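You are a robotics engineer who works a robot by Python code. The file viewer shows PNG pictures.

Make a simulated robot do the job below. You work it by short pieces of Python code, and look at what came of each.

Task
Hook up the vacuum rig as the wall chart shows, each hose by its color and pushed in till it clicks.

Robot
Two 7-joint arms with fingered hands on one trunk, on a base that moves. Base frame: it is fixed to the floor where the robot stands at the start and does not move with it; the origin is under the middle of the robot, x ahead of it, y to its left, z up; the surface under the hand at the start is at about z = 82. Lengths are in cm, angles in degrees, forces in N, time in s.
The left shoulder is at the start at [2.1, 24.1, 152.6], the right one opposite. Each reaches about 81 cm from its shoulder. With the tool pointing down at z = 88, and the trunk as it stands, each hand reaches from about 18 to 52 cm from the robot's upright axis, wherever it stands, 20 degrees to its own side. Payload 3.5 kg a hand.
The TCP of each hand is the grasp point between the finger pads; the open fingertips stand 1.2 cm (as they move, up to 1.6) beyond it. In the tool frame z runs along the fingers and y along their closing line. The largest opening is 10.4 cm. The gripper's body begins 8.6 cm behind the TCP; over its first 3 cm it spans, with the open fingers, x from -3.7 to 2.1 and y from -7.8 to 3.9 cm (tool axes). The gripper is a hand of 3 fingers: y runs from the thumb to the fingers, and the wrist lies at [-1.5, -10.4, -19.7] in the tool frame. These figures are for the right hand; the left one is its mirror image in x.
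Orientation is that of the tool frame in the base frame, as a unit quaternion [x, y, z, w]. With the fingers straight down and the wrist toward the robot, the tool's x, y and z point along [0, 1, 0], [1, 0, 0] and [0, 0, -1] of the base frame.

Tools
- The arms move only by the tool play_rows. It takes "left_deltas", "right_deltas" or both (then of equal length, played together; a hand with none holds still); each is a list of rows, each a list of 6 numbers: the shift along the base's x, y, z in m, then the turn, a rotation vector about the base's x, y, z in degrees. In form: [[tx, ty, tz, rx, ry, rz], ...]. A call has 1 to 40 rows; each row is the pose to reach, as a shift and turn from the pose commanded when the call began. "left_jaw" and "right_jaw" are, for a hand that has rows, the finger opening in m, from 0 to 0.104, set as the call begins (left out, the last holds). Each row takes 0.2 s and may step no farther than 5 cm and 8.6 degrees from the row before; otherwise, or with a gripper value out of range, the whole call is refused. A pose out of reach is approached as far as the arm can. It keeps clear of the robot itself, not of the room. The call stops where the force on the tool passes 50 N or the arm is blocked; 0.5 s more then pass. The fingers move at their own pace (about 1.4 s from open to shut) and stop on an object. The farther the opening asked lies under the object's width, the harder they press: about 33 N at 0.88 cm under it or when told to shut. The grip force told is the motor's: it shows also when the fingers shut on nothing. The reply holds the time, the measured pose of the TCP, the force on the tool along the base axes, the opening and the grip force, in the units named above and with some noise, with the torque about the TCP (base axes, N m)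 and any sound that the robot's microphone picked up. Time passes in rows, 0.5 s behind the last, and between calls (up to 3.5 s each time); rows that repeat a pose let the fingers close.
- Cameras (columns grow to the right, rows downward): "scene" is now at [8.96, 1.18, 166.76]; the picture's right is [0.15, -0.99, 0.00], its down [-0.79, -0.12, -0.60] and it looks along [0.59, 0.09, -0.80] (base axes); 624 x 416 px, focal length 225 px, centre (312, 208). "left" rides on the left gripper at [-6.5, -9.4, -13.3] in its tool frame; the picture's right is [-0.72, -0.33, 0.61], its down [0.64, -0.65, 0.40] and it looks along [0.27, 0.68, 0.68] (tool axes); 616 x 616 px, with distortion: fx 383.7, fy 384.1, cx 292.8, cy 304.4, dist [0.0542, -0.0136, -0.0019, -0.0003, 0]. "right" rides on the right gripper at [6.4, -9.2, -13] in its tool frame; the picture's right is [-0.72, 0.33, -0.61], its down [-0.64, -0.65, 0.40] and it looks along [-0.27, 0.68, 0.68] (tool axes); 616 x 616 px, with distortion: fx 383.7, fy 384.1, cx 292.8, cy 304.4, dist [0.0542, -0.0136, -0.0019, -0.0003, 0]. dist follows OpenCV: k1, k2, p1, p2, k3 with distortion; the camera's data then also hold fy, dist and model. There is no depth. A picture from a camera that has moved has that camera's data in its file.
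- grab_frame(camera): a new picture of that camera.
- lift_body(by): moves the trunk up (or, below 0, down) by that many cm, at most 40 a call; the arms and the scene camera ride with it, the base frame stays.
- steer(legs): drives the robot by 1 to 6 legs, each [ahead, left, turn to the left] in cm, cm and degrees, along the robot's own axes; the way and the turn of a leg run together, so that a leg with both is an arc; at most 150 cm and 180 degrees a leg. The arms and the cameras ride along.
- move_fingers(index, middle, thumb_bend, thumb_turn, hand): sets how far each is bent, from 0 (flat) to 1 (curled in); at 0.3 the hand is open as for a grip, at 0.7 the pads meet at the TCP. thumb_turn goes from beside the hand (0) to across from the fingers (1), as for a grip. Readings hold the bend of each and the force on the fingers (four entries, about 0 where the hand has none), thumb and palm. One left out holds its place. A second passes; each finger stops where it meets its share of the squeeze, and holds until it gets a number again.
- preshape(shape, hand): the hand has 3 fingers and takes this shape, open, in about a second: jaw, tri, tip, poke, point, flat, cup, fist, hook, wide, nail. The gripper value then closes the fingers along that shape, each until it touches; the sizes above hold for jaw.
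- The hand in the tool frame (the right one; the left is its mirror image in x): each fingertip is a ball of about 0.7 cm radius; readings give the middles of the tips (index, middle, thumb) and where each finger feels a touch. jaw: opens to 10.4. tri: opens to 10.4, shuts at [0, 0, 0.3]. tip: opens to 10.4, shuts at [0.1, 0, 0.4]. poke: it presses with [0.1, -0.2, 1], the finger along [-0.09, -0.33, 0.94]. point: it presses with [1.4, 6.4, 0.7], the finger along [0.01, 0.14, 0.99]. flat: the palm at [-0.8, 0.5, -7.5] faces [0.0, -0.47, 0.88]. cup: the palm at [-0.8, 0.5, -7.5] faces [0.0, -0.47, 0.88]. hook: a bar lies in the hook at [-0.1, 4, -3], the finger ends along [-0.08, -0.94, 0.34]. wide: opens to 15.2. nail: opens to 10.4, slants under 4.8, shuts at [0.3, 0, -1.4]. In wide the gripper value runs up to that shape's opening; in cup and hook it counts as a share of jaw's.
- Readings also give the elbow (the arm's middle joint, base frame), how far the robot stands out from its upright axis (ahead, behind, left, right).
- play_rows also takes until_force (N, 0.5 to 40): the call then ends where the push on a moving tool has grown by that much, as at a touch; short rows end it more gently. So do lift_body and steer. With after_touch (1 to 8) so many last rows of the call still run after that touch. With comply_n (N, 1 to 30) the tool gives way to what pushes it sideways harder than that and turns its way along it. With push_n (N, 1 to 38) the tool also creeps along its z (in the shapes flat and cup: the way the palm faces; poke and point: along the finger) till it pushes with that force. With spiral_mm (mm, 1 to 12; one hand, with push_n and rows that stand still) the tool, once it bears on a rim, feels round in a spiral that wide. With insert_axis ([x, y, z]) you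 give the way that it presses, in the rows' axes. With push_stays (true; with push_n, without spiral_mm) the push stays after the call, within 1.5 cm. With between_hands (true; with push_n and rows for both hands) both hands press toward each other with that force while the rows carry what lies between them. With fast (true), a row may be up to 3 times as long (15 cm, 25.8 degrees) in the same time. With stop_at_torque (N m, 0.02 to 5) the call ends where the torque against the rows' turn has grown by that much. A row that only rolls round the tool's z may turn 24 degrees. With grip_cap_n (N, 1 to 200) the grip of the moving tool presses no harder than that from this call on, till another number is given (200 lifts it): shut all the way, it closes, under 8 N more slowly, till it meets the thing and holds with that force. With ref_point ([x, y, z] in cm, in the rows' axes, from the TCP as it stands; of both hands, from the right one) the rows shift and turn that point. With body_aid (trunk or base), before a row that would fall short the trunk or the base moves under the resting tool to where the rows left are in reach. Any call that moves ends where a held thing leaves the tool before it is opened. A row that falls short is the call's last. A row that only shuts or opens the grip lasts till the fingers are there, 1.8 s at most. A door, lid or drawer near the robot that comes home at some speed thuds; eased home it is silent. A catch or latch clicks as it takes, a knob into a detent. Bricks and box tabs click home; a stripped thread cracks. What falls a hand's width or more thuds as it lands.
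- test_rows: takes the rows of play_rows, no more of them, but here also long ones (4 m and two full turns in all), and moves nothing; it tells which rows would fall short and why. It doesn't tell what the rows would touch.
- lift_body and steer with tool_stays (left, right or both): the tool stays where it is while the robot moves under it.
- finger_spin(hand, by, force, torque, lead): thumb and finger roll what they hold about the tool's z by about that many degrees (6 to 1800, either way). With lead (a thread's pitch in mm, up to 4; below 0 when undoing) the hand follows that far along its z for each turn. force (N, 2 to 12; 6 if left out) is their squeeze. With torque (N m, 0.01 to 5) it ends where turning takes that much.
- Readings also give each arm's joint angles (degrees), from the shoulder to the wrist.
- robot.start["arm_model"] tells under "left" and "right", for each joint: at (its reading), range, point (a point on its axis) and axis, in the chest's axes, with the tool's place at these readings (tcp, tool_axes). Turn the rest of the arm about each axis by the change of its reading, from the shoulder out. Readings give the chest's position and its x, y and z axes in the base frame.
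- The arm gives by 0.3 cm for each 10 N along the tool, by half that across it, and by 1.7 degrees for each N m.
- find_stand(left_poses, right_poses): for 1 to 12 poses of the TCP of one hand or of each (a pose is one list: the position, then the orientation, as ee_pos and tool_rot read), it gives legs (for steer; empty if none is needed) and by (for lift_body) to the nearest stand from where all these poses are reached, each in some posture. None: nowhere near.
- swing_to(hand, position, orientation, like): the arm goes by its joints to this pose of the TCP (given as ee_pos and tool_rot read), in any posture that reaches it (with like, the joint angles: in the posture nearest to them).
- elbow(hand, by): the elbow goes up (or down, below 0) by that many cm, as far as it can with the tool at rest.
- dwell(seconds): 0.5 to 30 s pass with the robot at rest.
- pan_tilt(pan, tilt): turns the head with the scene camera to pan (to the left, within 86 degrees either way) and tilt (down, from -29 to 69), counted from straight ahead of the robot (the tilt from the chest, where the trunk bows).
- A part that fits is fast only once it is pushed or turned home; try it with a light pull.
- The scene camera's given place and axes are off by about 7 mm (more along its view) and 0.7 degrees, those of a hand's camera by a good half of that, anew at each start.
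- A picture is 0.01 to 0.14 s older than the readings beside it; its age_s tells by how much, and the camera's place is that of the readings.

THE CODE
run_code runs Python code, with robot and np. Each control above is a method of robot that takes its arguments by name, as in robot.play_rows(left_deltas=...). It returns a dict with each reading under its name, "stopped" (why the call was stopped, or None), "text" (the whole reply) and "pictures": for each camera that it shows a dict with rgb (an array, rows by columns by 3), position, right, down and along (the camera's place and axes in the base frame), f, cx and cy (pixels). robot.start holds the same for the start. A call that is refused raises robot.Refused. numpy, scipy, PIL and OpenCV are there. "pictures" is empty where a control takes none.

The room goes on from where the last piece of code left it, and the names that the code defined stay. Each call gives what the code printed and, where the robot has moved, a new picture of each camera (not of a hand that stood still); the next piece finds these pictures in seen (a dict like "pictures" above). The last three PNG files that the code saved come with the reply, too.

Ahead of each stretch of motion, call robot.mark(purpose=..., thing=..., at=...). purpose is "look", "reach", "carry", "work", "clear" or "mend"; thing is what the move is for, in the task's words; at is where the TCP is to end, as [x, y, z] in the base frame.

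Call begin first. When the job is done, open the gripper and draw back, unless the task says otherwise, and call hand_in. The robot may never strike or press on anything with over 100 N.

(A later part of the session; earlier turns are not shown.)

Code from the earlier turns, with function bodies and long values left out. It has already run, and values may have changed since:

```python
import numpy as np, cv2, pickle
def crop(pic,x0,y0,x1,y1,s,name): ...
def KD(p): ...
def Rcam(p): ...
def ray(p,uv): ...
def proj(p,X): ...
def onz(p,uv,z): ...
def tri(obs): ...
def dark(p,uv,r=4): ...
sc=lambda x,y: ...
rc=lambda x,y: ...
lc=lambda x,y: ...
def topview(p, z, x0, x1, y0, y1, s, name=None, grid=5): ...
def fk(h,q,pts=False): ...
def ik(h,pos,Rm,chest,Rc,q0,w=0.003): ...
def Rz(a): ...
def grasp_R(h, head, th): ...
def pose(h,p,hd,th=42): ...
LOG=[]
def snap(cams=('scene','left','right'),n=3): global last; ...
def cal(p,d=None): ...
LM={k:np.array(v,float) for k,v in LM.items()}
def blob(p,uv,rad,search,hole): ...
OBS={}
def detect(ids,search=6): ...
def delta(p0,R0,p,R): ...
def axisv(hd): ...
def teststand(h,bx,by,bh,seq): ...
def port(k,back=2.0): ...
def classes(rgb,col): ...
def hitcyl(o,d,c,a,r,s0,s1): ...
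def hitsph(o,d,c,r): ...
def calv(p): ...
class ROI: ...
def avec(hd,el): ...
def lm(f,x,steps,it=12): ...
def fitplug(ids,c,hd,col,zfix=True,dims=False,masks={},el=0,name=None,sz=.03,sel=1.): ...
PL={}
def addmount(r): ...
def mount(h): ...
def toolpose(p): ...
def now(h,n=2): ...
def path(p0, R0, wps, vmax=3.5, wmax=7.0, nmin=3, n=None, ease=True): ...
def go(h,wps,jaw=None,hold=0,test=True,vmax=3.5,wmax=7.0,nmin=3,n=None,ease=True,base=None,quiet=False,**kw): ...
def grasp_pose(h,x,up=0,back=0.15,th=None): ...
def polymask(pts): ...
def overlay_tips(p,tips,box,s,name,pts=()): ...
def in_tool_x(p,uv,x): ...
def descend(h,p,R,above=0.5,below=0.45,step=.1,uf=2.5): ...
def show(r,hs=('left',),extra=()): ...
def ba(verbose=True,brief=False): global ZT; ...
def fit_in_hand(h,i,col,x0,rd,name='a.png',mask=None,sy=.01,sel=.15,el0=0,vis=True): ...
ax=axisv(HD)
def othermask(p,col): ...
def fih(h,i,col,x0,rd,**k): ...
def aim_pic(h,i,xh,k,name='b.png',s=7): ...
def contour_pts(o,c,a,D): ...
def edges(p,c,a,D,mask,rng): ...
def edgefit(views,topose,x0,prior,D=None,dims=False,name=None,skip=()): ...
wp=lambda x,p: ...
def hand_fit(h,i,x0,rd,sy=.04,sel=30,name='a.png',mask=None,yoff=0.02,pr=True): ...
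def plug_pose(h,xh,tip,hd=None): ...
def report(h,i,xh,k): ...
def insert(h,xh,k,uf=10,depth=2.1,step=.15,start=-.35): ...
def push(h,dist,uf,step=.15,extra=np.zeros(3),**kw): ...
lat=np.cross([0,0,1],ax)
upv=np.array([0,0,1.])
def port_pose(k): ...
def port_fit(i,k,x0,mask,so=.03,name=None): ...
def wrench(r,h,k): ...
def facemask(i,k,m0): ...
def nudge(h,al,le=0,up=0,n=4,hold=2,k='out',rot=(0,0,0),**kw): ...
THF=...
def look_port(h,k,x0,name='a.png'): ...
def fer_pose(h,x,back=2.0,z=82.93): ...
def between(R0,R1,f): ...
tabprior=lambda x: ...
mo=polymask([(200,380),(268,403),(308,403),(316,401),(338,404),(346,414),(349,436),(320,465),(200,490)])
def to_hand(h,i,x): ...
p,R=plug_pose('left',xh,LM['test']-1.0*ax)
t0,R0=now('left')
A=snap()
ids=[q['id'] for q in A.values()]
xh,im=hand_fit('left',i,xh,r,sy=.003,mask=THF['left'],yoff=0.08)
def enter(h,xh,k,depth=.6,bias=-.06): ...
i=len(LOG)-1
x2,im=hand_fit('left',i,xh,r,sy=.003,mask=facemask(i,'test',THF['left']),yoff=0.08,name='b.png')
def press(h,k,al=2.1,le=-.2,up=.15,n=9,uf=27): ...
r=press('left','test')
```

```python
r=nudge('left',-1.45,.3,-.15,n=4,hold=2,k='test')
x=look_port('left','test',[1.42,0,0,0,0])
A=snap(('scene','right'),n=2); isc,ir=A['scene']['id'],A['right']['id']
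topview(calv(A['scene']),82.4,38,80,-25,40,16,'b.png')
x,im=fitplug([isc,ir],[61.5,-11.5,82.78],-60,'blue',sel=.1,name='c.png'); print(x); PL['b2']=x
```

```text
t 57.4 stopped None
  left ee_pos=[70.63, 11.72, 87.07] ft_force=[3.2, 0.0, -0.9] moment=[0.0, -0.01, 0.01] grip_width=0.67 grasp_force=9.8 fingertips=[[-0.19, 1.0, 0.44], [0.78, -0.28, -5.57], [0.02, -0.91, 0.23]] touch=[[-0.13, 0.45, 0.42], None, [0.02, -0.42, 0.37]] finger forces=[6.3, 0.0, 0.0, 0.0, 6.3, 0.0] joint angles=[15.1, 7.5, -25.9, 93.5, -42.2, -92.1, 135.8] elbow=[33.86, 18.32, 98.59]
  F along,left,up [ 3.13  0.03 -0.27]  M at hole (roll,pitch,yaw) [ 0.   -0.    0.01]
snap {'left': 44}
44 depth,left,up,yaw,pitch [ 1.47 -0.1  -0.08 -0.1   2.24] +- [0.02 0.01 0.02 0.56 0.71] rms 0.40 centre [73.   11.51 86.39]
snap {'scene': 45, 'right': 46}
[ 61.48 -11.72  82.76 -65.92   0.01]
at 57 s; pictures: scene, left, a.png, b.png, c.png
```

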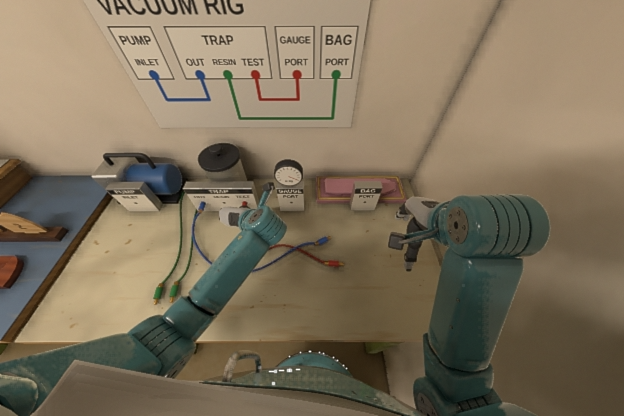

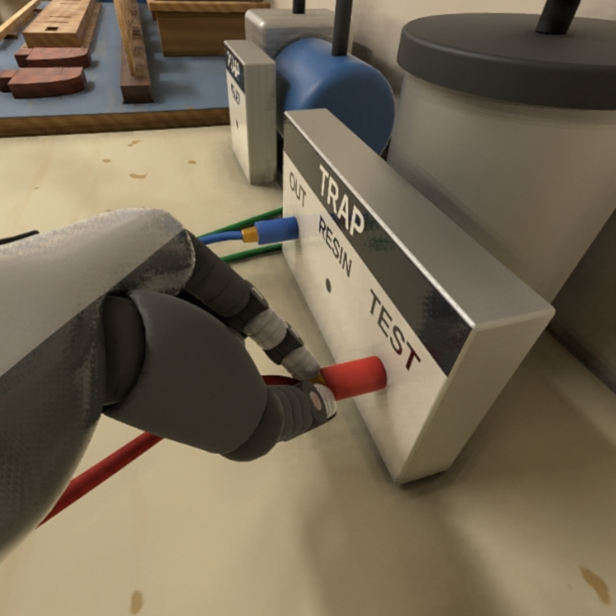

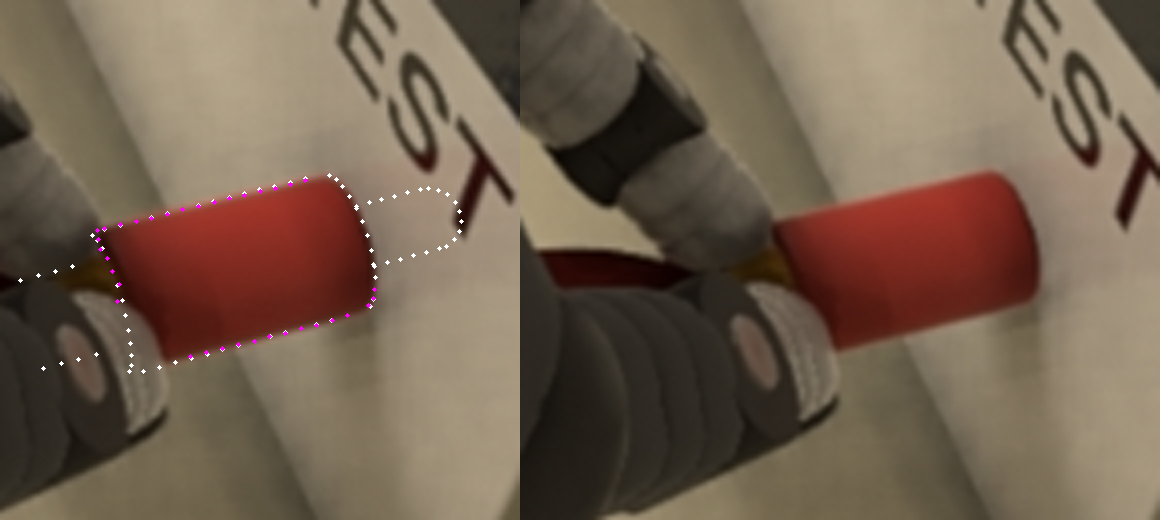

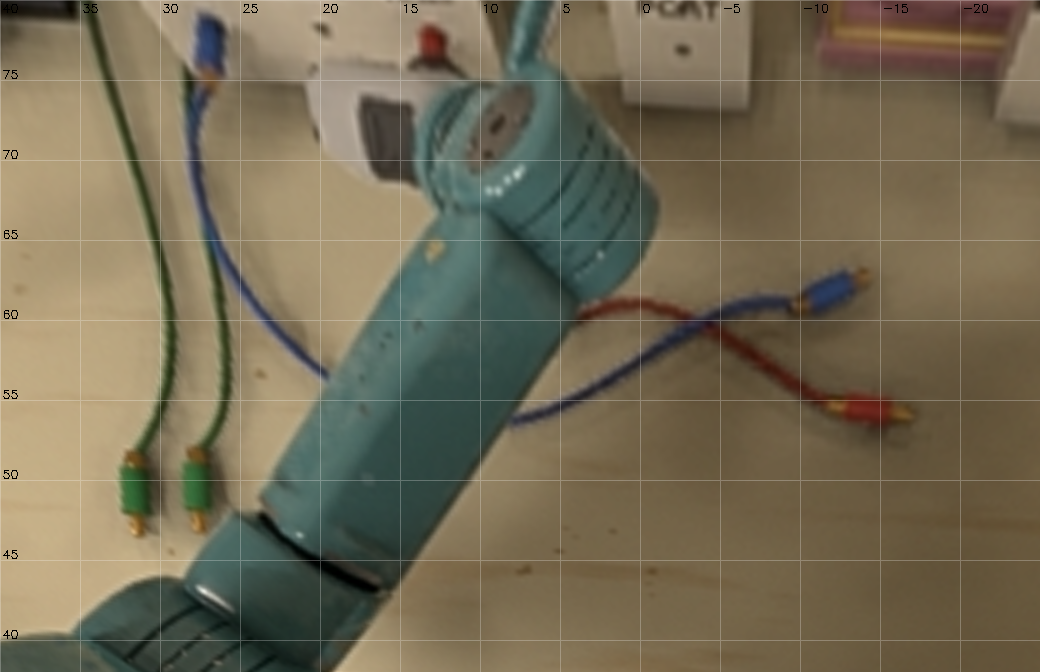

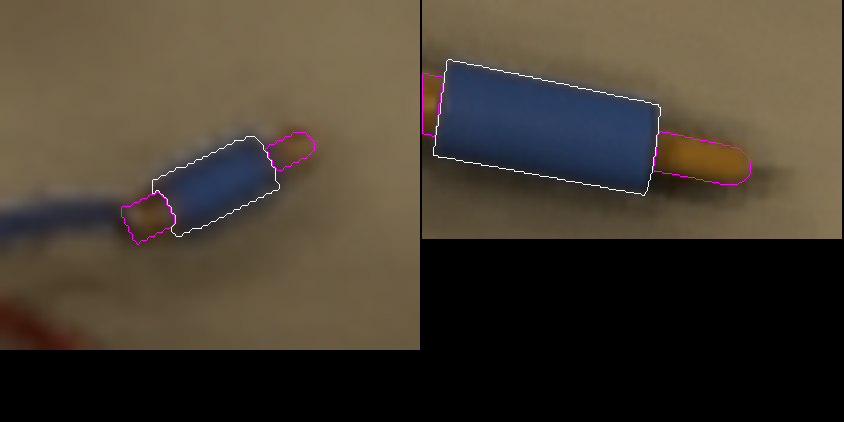

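```python
def release_go(h,wps,jaw=0.021,vmax=3.8,wmax=7.5,other=None):
    p0,R0=now(h,1)
    rows=[[0.]*6]+[delta(p0,R0,p,R) for p,R in path(p0,R0,wps,vmax,wmax)]
    t=robot.test_rows(**{h+'_deltas':rows})
    if not t['text'].startswith('every row'): print(t['text']); raise RuntimeError('reach')
    r=robot.play_rows(**{h+'_deltas':rows,h+'_jaw':jaw}); addmount(r); print(len(rows),'rows'); show(r,(h,)); return r
def snap(cams=('scene','left','right'),n=1,_old=snap): return _old(cams,n)
pg,Rg_=fer_pose('left',PL['b2']); pre=pg+[0,0,3.8]-1.8*axisv(PL['b2'][3])
t0,R0=now('left',1)
robot.mark(purpose='reach',thing='blue hose',at=list(pg))
r=release_go('left',[(t0+[-1.0,0,2.6],R0),([63,1,91],between(R0,Rg_,.6)),(pre,Rg_)])
A=snap(n=2); ids=[q['id'] for q in A.values()]; detect(ids[:2],5); ba(ids[:2],brief=['pump']); i=A['left']['id']
x,sd,im,rms=edgefit([(LOG[i],mo)],wp,PL['b2'],tabprior,skip=(2,),name='a.png'); print(x,sd,rms); PL['b2']=x
topview(calv(A['scene']),82.4,38,80,-25,50,14,'b.png');
```

```text
13 rows
t 61.1 stopped None
  left ee_pos=[59.69, -7.75, 87.15] ft_force=[-0.4, 0.2, -0.4] moment=[0.02, -0.01, -0.01] grip_width=2.2 grasp_force=0.0 fingertips=[[0.05, 1.78, 0.31], [0.88, -0.45, -4.68], [-0.02, -1.81, 0.33]] touch=None finger forces=[0.1, 0.0, 0.1, 0.0, 0.0, 0.0] joint angles=[9.5, 20.8, -48.0, 113.1, -22.5, -66.0, 107.7] elbow=[31.65, 25.31, 98.94]
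snap {'scene': 47, 'left': 48, 'right': 49}
pump [76.32 45.4  86.52] +- [0.05 0.06 0.05] 11
47 scene 16 med 0.07 [ 0.01 -0.02  0.   -0.   -0.   -0.  ] {'test': 2.6} ['resin', 'test', 'gauge', 'pump', 'bag']
48 left 1 med 0.49 [-0.07  0.07  0.01  0.04  0.04  0.01] {} ['gauge']
[ 61.62 -11.69  82.79 -64.66   0.23] [0.01 0.01 0.02 0.16 0.18] 0.3126860207471024
at 61 s; pictures: scene, left, a.png, b.png
```

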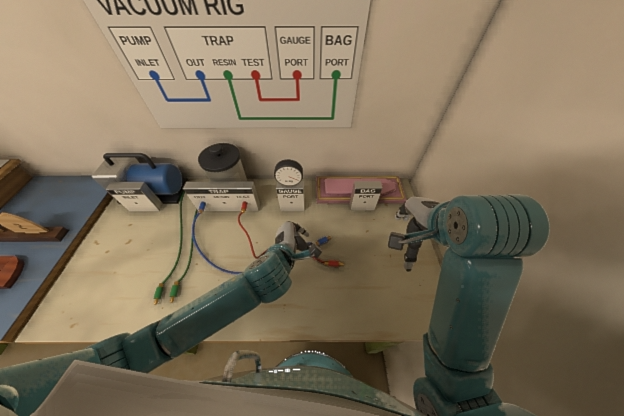

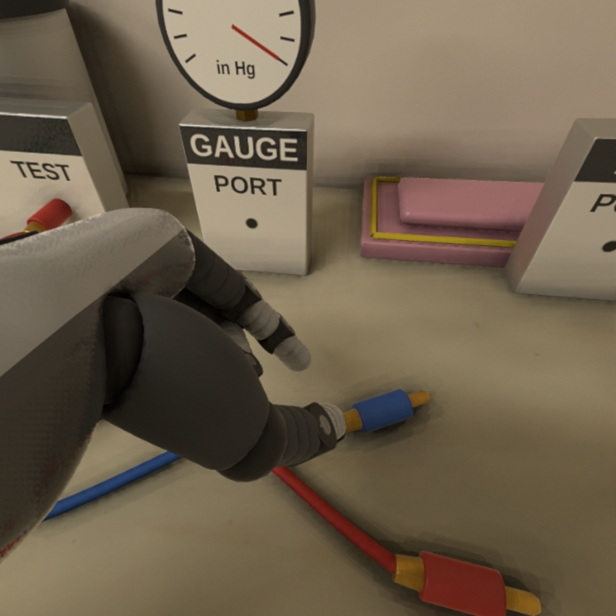

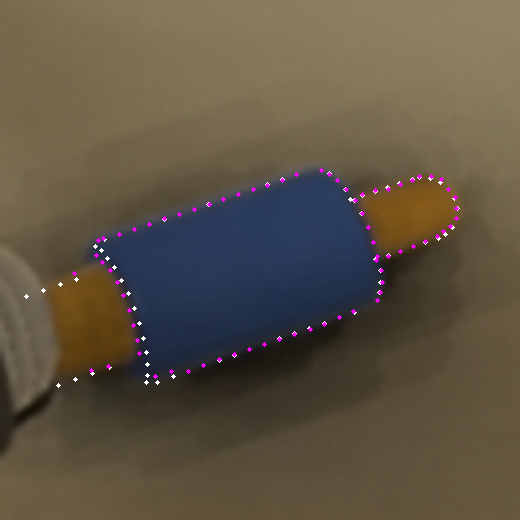

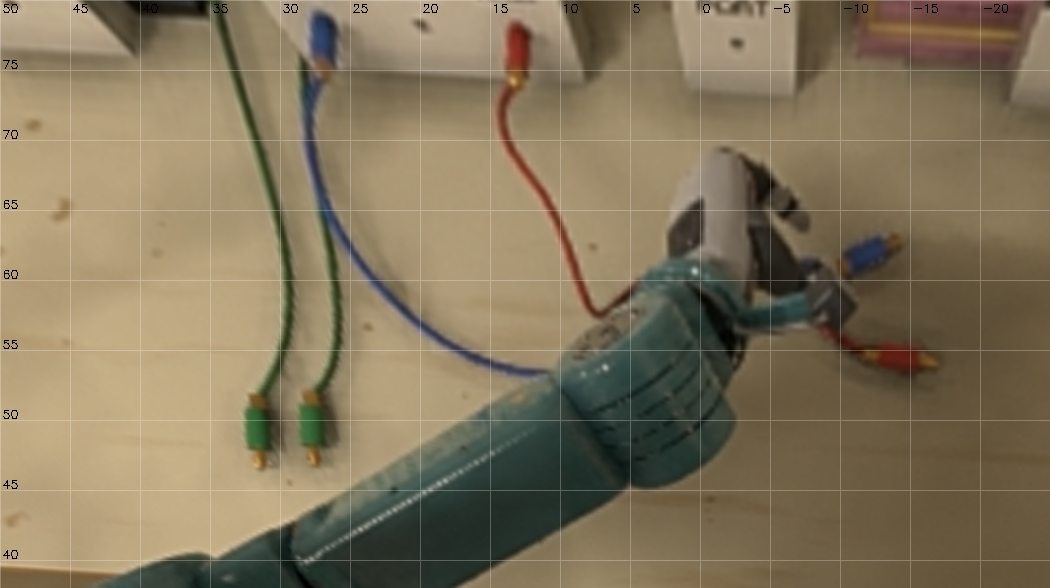

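```python
FILLED={'out':19,'test':42}
def redo(ids,brief):
    detect(ids,5)
    for (i,k) in list(OBS):
        if k in FILLED and i>=FILLED[k]: OBS.pop((i,k))
    ba(ids,brief=brief)
def take(h,x,back=1.95):
    pg,Rg_=fer_pose(h,x,back=back,z=82.9)
    r=go(h,[(pg+[0,0,1.2]-.2*axisv(x[3]),Rg_),(pg,Rg_)],vmax=1.3)
    t,R=now(h,1); t=(t+np.array(r[h+'_ee_pos']))/2; e=pg-t; print('target',pg,'err',e)
    if np.linalg.norm(e[:2])>.35 or abs(e[2])>.25 or np.linalg.norm(r[h+'_ft_force'])>6: print('NOT CLOSING'); return r
    d=[float(e[0]*.7/100),float(e[1]*.7/100),0,0,0,0]
    r=robot.play_rows(**{h+'_deltas':[d]*4,h+'_jaw':0.0},grip_cap_n=10); addmount(r); show(r,(h,)); return r
r=take('left',PL['b2'])
A=snap(('left',),2); i=A['left']['id']
x,sd,im2,rms=edgefit([(LOG[i],THF['left'])],wp,PL['b2'],tabprior,skip=(2,)); print(x,rms,'in hand from table fit',to_hand('left',i,x))
xh,im=hand_fit('left',i,[2.3,0,-.35,0,0],r,sy=.003,sel=.3,mask=THF['left'],yoff=0.08)
```

```text
6 rows
t 62.6 stopped None
  left ee_pos=[60.8, -9.84, 83.2] ft_force=[-0.2, 1.0, 0.9] moment=[0.0, 0.02, -0.04] grip_width=2.24 grasp_force=0.1 fingertips=[[0.05, 1.78, 0.31], [0.88, -0.45, -4.68], [-0.02, -1.84, 0.3]] touch=[None, None, [0.54, -2.05, 1.11]] finger forces=[0.0, 0.0, 0.0, 0.1, 0.8, 0.1] joint angles=[11.2, 16.3, -49.6, 101.4, -26.5, -59.8, 112.3] elbow=[31.66, 22.77, 98.5]
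target [60.72 -9.68 83.19] err [-0.05  0.13  0.01]
t 64.1 stopped None
  left ee_pos=[60.67, -9.74, 83.05] ft_force=[-0.4, 0.1, 1.1] moment=[-0.02, 0.0, 0.0] grip_width=0.67 grasp_force=5.7 fingertips=[[-0.11, 0.83, 0.35], [0.9, -0.41, -5.19], [-0.1, -1.11, 0.31]] touch=[[-0.13, 0.5, 0.43], None, [0.02, -0.69, 0.72]] finger forces=[5.7, 0.0, 0.1, 0.1, 7.6, 0.0] joint angles=[10.9, 16.4, -49.5, 101.6, -26.5, -59.7, 112.4] elbow=[31.99, 22.97, 98.47]
snap {'left': 50}
[ 61.75 -11.71  82.79 -63.95   0.18] 0.2973161125406178 in hand from table fit [ 2.29  0.11 -0.34  0.92  0.19]
50 in hand [ 2.19 -0.02 -0.14  1.12  0.13] +- [0.01 0.01 0.01 0.14 0.17] rms 0.27 pinch [ 0.29 -0.06 -0.19] centre [ 61.59 -11.67  82.99] tip [ 62.86 -14.23  83.  ]
at 64 s; pictures: scene, left, a.png
```

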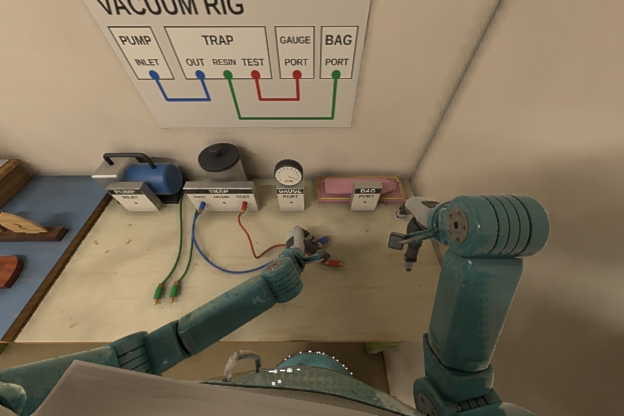

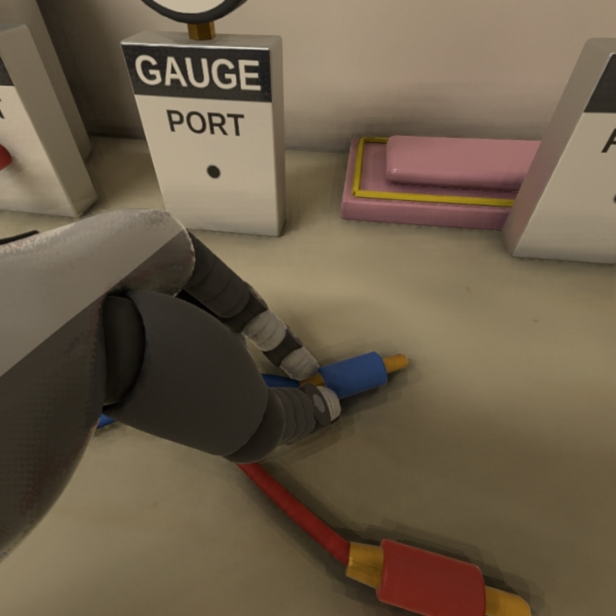

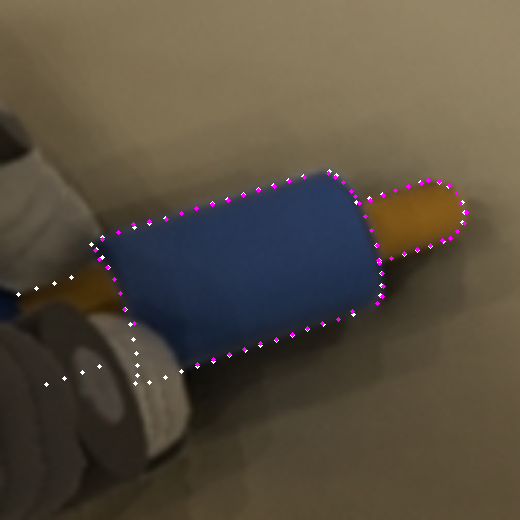

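```python
xh=np.array([2.27,0.08,-0.38,0.9,-1.0])
p,R=plug_pose('left',xh,LM['pump']-1.0*ax); t0,R0=now('left',1); print(p)
robot.mark(purpose='carry',thing='blue hose',at=list(p))
r=go('left',[(t0+[-.3,1,3.5],R0),([59.5,6,92],between(R0,R,.45)),([62,30,92],between(R0,R,.9)),(p-3.2*ax+[0,-.8,.7],R),(p,R)],vmax=3.2,wmax=6.5,hold=1)
print('target',p,'now',now('left',1)[0])
A=snap(n=2); ids=[q['id'] for q in A.values()]; redo(ids[:2],['pump']); i=A['left']['id']
xh,im=hand_fit('left',i,xh,r,sy=.003,mask=THF['left'],yoff=0.13); report('left',i,xh,'pump')
aim_pic('left',i,xh,'pump')
```

```text
[70.19 45.7  86.86]
24 rows
t 69.4 stopped None
  left ee_pos=[70.01, 45.73, 86.89] ft_force=[0.6, -0.4, -0.3] moment=[0.01, 0.0, 0.01] grip_width=0.15 grasp_force=4.3 fingertips=[[-0.09, 0.85, 0.51], [0.79, -0.17, -5.81], [-0.02, -1.11, 0.27]] touch=[[-0.14, 0.39, 0.61], None, [0.03, -0.48, 0.5]] finger forces=[4.5, 0.0, 0.0, 0.0, 4.9, 0.0] joint angles=[-8.3, 47.3, 2.8, 92.0, -4.0, -57.6, 131.3] elbow=[28.47, 40.05, 107.1]
target [70.19 45.7  86.86] now [70.09 45.45 86.8 ]
snap {'scene': 51, 'left': 52, 'right': 53}
pump [76.34 45.4  86.53] +- [0.04 0.05 0.04] 13
51 scene 17 med 0.08 [ 0.01 -0.01 -0.   -0.   -0.   -0.  ] {} ['resin', 'gauge', 'pump', 'bag']
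52 left 1 med 0.08 [-0.01 -0.02  0.01 -0.01  0.01  0.  ] {} ['pump']
52 in hand [ 2.22 -0.06 -0.58 -1.82 -3.81] +- [0.01 0.01 0.01 0.15 0.21] rms 0.33 pinch [ 0.29 -0.   -0.26] centre [72.31 45.22 86.26] tip [75.15 44.92 86.12]
tip vs hole: depth -1.16 left -0.55 up -0.41 yaw -2.9 pitch -2.9
hole from tip: along 1.22 left 0.55 up 0.41 plug heading -6.1 pitch -2.9
at 69 s; pictures: scene, left, a.png, b.png
```

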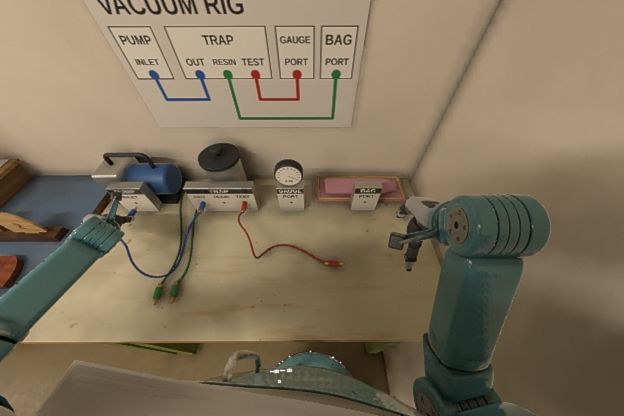

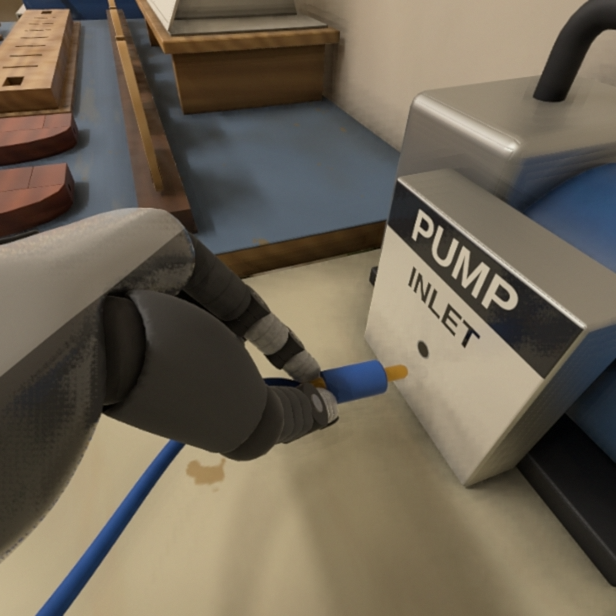

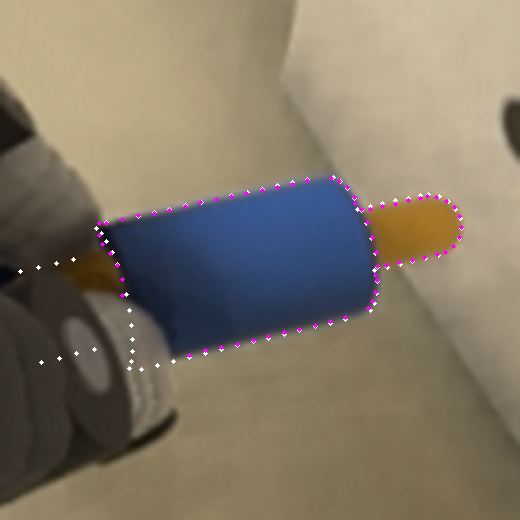

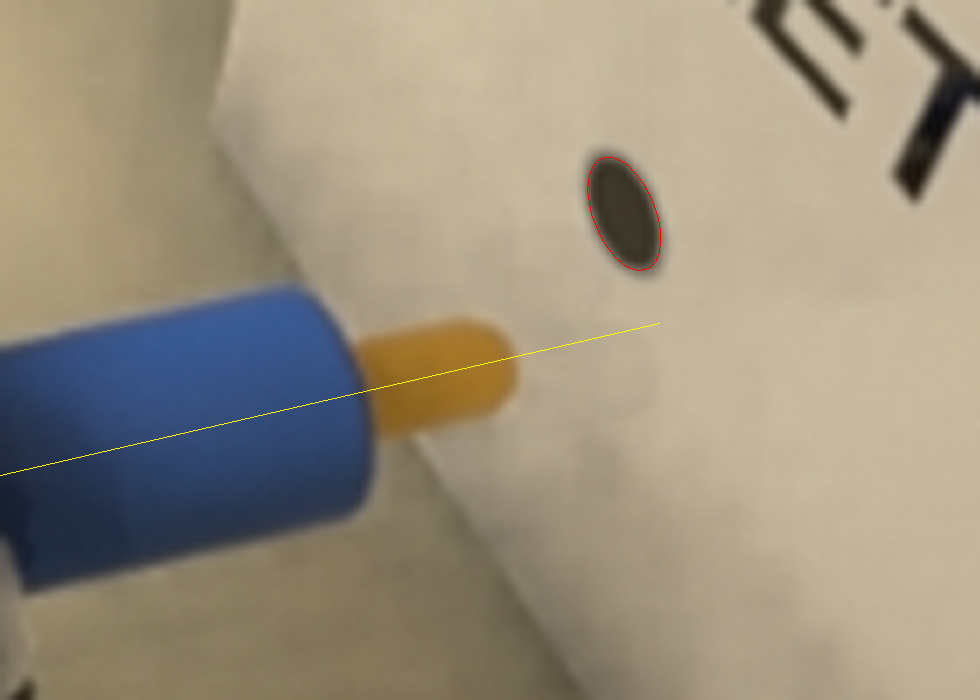

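```python
robot.mark(purpose='work',thing='blue hose',at=list(plug_pose('left',xh,LM['pump']+1.45*ax)[0]))
FILLED['pump']=len(LOG)
r=enter('left',xh,'pump',depth=.65)
x=look_port('left','pump',[.4,0,0,0,0]); i=len(LOG)-1
x2,im=hand_fit('left',i,xh,r,sy=.003,mask=facemask(i,'pump',THF['left']),yoff=0.13,name='b.png'); report('left',i,x2,'pump')
```

```text
t 71.7 stopped None
  left ee_pos=[71.72, 45.84, 87.01] ft_force=[-2.6, 0.6, 0.4] moment=[0.01, 0.0, 0.01] grip_width=0.25 grasp_force=10.9 fingertips=[[-0.15, 0.85, 0.41], [0.79, -0.18, -5.71], [-0.03, -0.97, 0.3]] touch=[[-0.12, 0.54, 0.61], None, [0.08, -0.45, 0.49]] finger forces=[7.5, 0.0, 0.1, 0.0, 7.1, 0.0] joint angles=[-3.6, 44.3, 1.9, 88.5, -8.4, -57.7, 133.1] elbow=[29.61, 38.39, 105.61]
  F along,left,up [-2.63  0.45  0.4 ]  M at hole (roll,pitch,yaw) [ 0.01  0.01 -0.01]
target [71.88 45.59 86.96] now [71.68 45.6  86.95]
snap {'left': 54}
54 depth,left,up,yaw,pitch [ 0.51 -0.01 -0.02 -1.96  2.52] +- [0.02 0.01 0.02 0.58 0.83] rms 0.27 centre [74.   45.61 86.41]
54 in hand [ 2.24  0.02 -0.62 -1.43 -4.6 ] +- [0.01 0.01 0.02 0.23 0.31] rms 0.28 pinch [ 0.3   0.07 -0.21] centre [73.95 45.57 86.48] tip [76.81 45.42 86.43]
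tip vs hole: depth 0.47 left 0.05 up -0.10 yaw 0.4 pitch -0.9
at 72 s; pictures: scene, left, a.png, b.png
```

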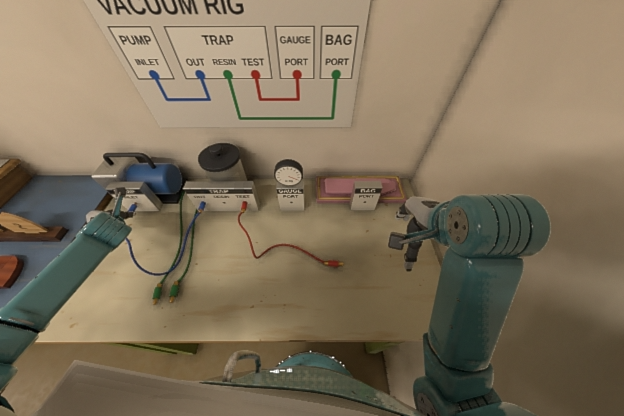

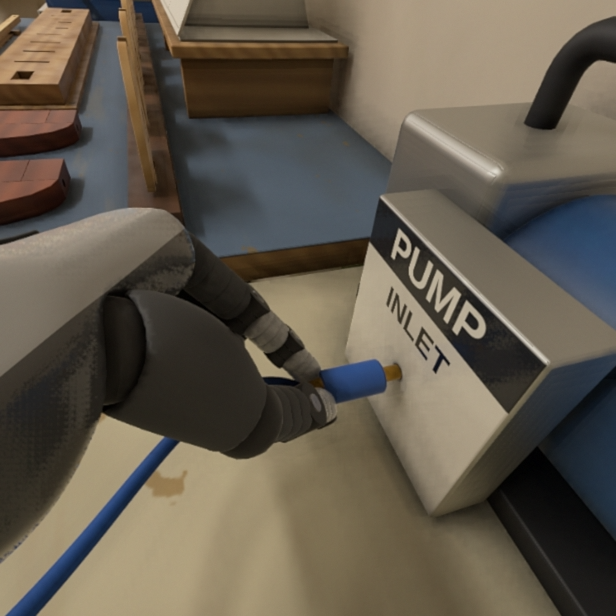

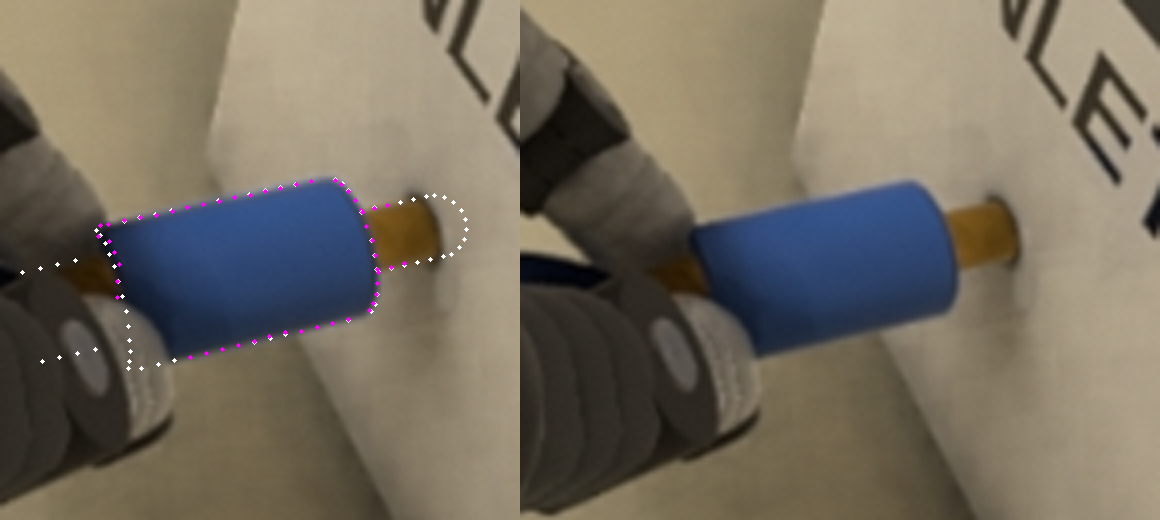

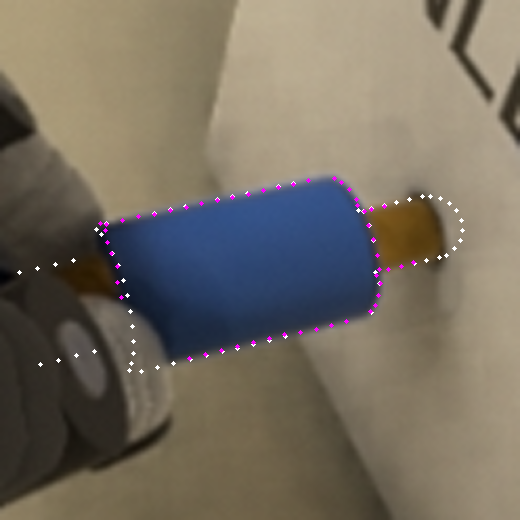

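```python
r=press('left','pump',al=2.0,le=-.28,up=.12)
x=look_port('left','pump',[1.3,0,0,0,0])
```

```text
t 74.1 stopped None
  left ee_pos=[72.83, 45.58, 87.17] ft_force=[-20.9, 1.5, 1.7] moment=[0.0, 0.05, 0.1] grip_width=0.16 grasp_force=4.6 fingertips=[[-0.19, 1.09, 0.38], [0.82, -0.44, -5.41], [0.22, -1.04, 0.29]] touch=[[-0.17, 0.71, 0.76], None, [0.16, -0.49, 0.58]] finger forces=[17.5, 0.0, 0.1, 0.0, 8.2, 0.0] joint angles=[0.6, 44.1, -0.5, 85.6, -8.2, -58.5, 132.3] elbow=[31.22, 37.79, 105.71]
  > heard: snap
  F along,left,up [-20.08   0.07   2.31]  M at hole (roll,pitch,yaw) [-0.    0.01  0.09]
snap {'left': 55}
55 depth,left,up,yaw,pitch [ 1.58  0.09  0.06 -7.79 10.54] +- [0.02 0.01 0.02 2.3  3.14] rms 0.36 centre [75.11 45.74 86.35]
at 74 s; pictures: scene, left, a.png
```

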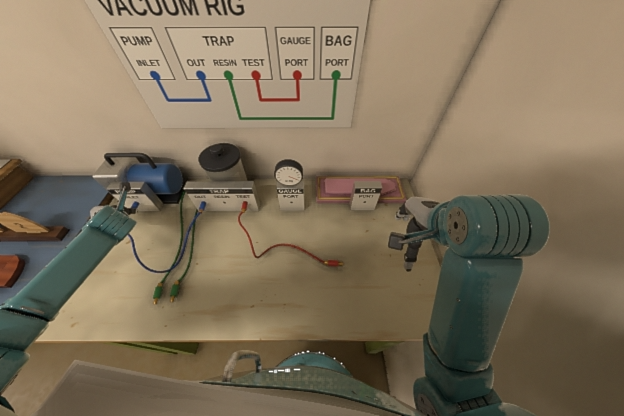

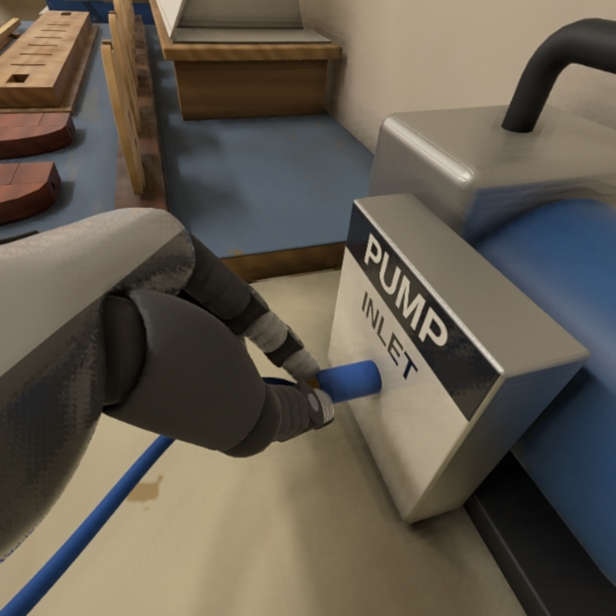

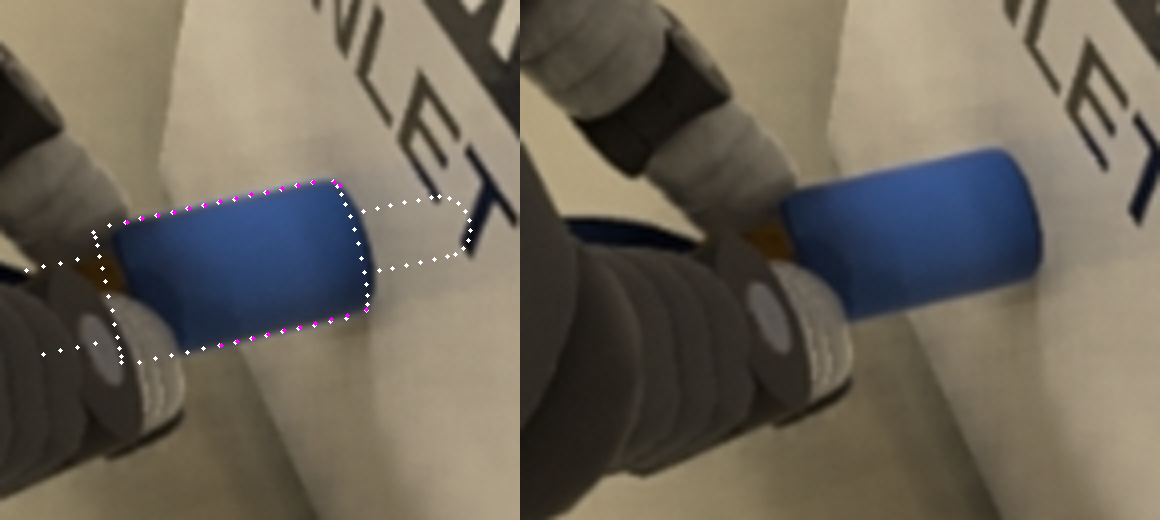

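```python
r=nudge('left',-1.45,.3,-.15,n=4,hold=2,k='pump')
x=look_port('left','pump',[1.45,0,0,0,0])
A=snap(('scene','right'),n=2); isc,ir=A['scene']['id'],A['right']['id']
topview(calv(A['scene']),82.4,38,80,-25,50,14,'b.png')
x,im=fitplug([isc],[54.1,-14.2,82.78],-97,'red',sel=.1,name='c.png'); print(x); PL['r1']=x
```

```text
t 75.8 stopped None
  left ee_pos=[72.52, 45.74, 87.12] ft_force=[3.8, 0.5, 1.5] moment=[0.0, -0.03, 0.0] grip_width=0.13 grasp_force=10.0 fingertips=[[-0.07, 0.76, 0.38], [0.81, -0.21, -5.68], [0.0, -1.01, 0.24]] touch=[[-0.03, 0.37, 0.58], None, [0.12, -0.49, 0.44]] finger forces=[8.5, 0.0, 0.0, 0.0, 8.3, 0.1] joint angles=[-1.4, 44.2, 0.7, 86.7, -8.4, -57.1, 132.9] elbow=[30.26, 37.75, 106.11]
  F along,left,up [ 2.74 -0.26  1.  ]  M at hole (roll,pitch,yaw) [0.   0.03 0.01]
snap {'left': 56}
56 depth,left,up,yaw,pitch [ 1.47  0.11  0.05 -0.33 -0.94] +- [0.02 0.01 0.02 0.58 0.64] rms 0.43 centre [74.96 45.6  86.6 ]
snap {'scene': 57, 'right': 58}
[  54.21  -14.02   82.79 -101.21    0.  ]
at 76 s; pictures: scene, a.png, b.png, c.png
```

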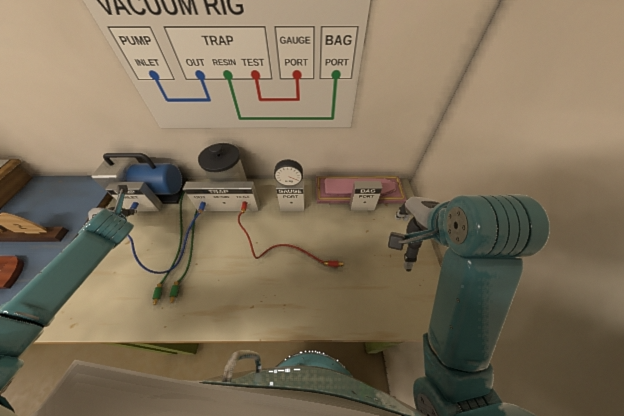

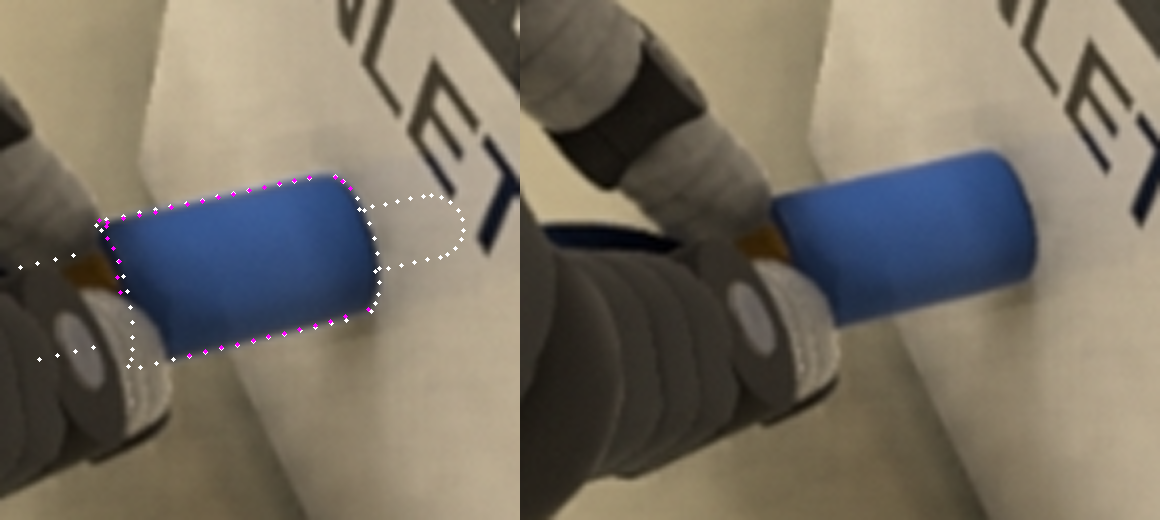

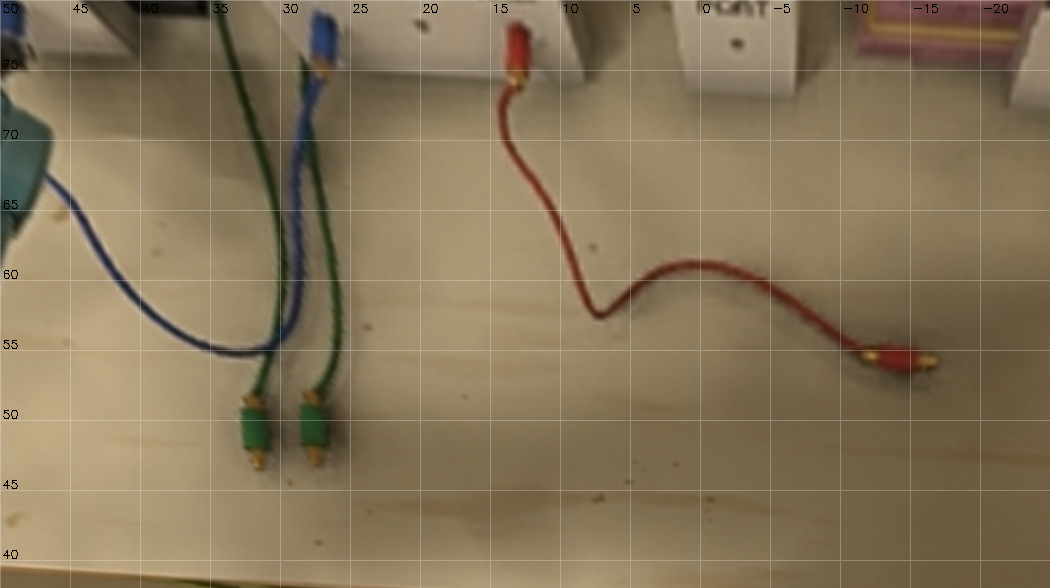

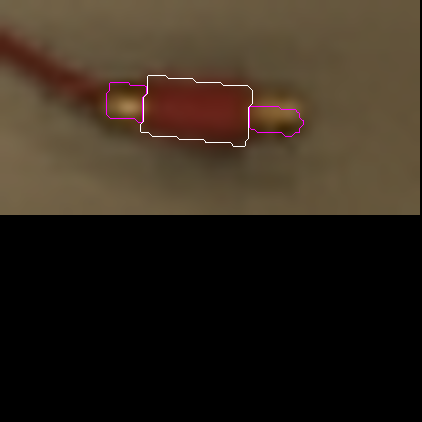

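```python
PL['r1'][3]=-96
pg,Rg_=fer_pose('left',PL['r1']); pre=pg+[0,0,3.8]-1.8*axisv(PL['r1'][3])
t0,R0=now('left',1)
robot.mark(purpose='reach',thing='red hose',at=list(pg))
r=release_go('left',[(t0+[-1.2,0,2.8],R0),([64,30,94],between(R0,Rg_,.25)),([56,0,92],between(R0,Rg_,.85)),(pre,Rg_)],vmax=4.2)
A=snap(n=2); ids=[q['id'] for q in A.values()]; redo(ids[:2],['gauge']); i=A['left']['id']
x,im=fitplug([i],PL['r1'][:3],PL['r1'][3],'red',masks={i:mo},sel=.1)
x,sd,im,rms=edgefit([(LOG[i],mo)],wp,x,tabprior,skip=(2,),name='a.png'); print(x,sd,rms); PL['r1']=x
```

```text
19 rows
t 80.6 stopped None
  left ee_pos=[54.49, -9.97, 86.82] ft_force=[-0.4, -0.3, -0.7] moment=[-0.01, -0.02, 0.02] grip_width=2.35 grasp_force=0.1 fingertips=[[-0.03, 1.76, 0.42], [0.89, -0.38, -4.75], [0.01, -1.96, 0.31]] touch=None finger forces=[0.0, 0.0, 0.0, 0.1, 0.1, 0.0] joint angles=[12.2, 31.6, -50.3, 115.8, 3.3, -47.1, 83.6] elbow=[33.71, 30.16, 101.36]
snap {'scene': 59, 'left': 60, 'right': 61}
gauge [73.56 -2.91 86.53] +- [0.05 0.03 0.04] 19
59 scene 13 med 0.08 [ 0.01 -0.02  0.   -0.   -0.    0.  ] {} ['resin', 'gauge', 'bag']
60 left 3 med 0.04 [ 0.01  0.02  0.    0.01 -0.01 -0.  ] {} ['bag']
[ 54.28 -13.95  82.81 -98.26   0.29] [0.01 0.01 0.02 0.16 0.17] 0.31898677171052464
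at 81 s; pictures: scene, left, a.png
```

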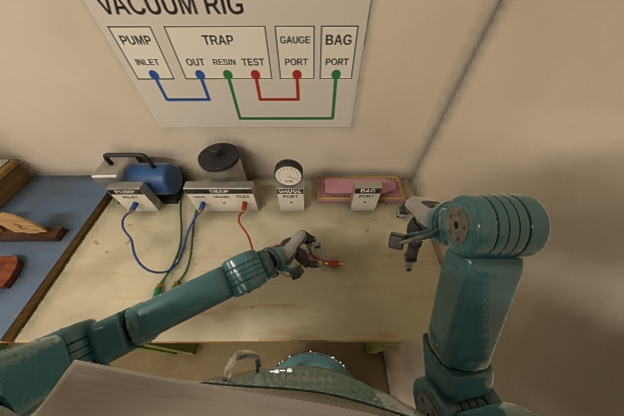

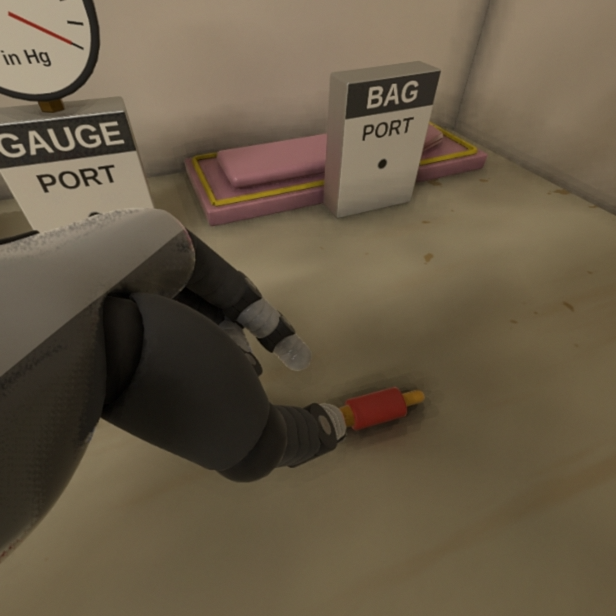

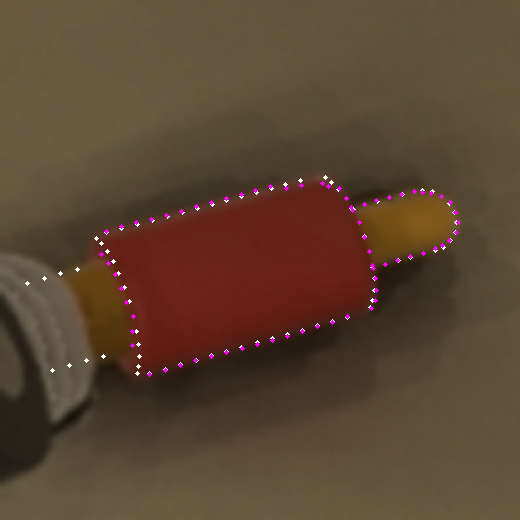

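```python
r=take('left',PL['r1'])
A=snap(('left',),2); i=A['left']['id']
x,sd,im2,rms=edgefit([(LOG[i],THF['left'])],wp,PL['r1'],tabprior,skip=(2,),name='a.png'); print(x,rms,'in hand from table fit',to_hand('left',i,x))
xh=to_hand('left',i,x)+[-.03,-.08,-.12,-1.5,-3]
p,R=plug_pose('left',xh,LM['gauge']-1.0*ax); t0,R0=now('left',1); print(p)
W=[(t0+[.2,.6,3.2],R0),([59,-7,89.5],between(R0,R,.5)),(p-2.8*ax+[0,-.3,.5],R),(p,R)]
rows=[delta(t0,R0,a,b) for a,b in path(t0,R0,W+[(p+3.8*ax,R)],2.8,6.5)]
print(robot.test_rows(left_deltas=rows)['text'])
q,e,P=ik('left',p+3.5*ax,R,np.array(r['chest position']),np.array(r['chest axes']).T,np.array([30,-10,-40,60,-45,-95,150.])); print(q,e,P[3],P[5])
```

```text
6 rows
t 82.1 stopped None
  left ee_pos=[54.6, -11.8, 83.15] ft_force=[0.1, -0.1, 1.2] moment=[-0.03, 0.01, -0.01] grip_width=2.35 grasp_force=0.1 fingertips=[[-0.03, 1.76, 0.42], [0.89, -0.38, -4.75], [0.01, -1.96, 0.31]] touch=[None, None, [0.66, -2.05, 1.16]] finger forces=[0.1, 0.0, 0.0, 0.0, 0.7, 0.0] joint angles=[14.1, 28.4, -53.6, 106.1, 2.3, -39.5, 82.5] elbow=[33.85, 28.16, 100.62]
target [ 54.64 -11.78  83.19] err [ 0.02 -0.05  0.01]
t 84.0 stopped None
  left ee_pos=[54.64, -11.77, 83.23] ft_force=[0.2, 0.5, 0.6] moment=[0.01, -0.02, 0.0] grip_width=0.52 grasp_force=9.7 fingertips=[[-0.21, 1.03, 0.43], [0.87, -0.22, -5.35], [0.02, -0.94, 0.3]] touch=[[-0.09, 0.5, 0.45], None, [0.05, -0.54, 0.53]] finger forces=[8.1, 0.0, 0.0, 0.0, 8.0, 0.0] joint angles=[14.1, 28.2, -53.6, 106.1, 2.2, -39.7, 82.5] elbow=[34.06, 28.15, 100.85]
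snap {'left': 62}
[  54.48  -14.06   82.79 -102.97   -0.04] 0.35532245398554674 in hand from table fit [ 2.34  0.09 -0.43 -4.67 -0.03]
[67.37 -2.81 86.96]
every row is in reach
left fingertips at the last pose, as now bent (base frame): [[71.5, -2.2, 86.8], [66.8, -3.7, 90.3], [71.4, -4.2, 86.8]]
[ 30.46 -11.9  -35.67  63.81 -47.77 -98.77 151.78] 0.0001501724361684021 [ 38.32   6.77 102.46] [ 56.85 -14.11 100.41]
at 84 s; pictures: scene, left, a.png
```

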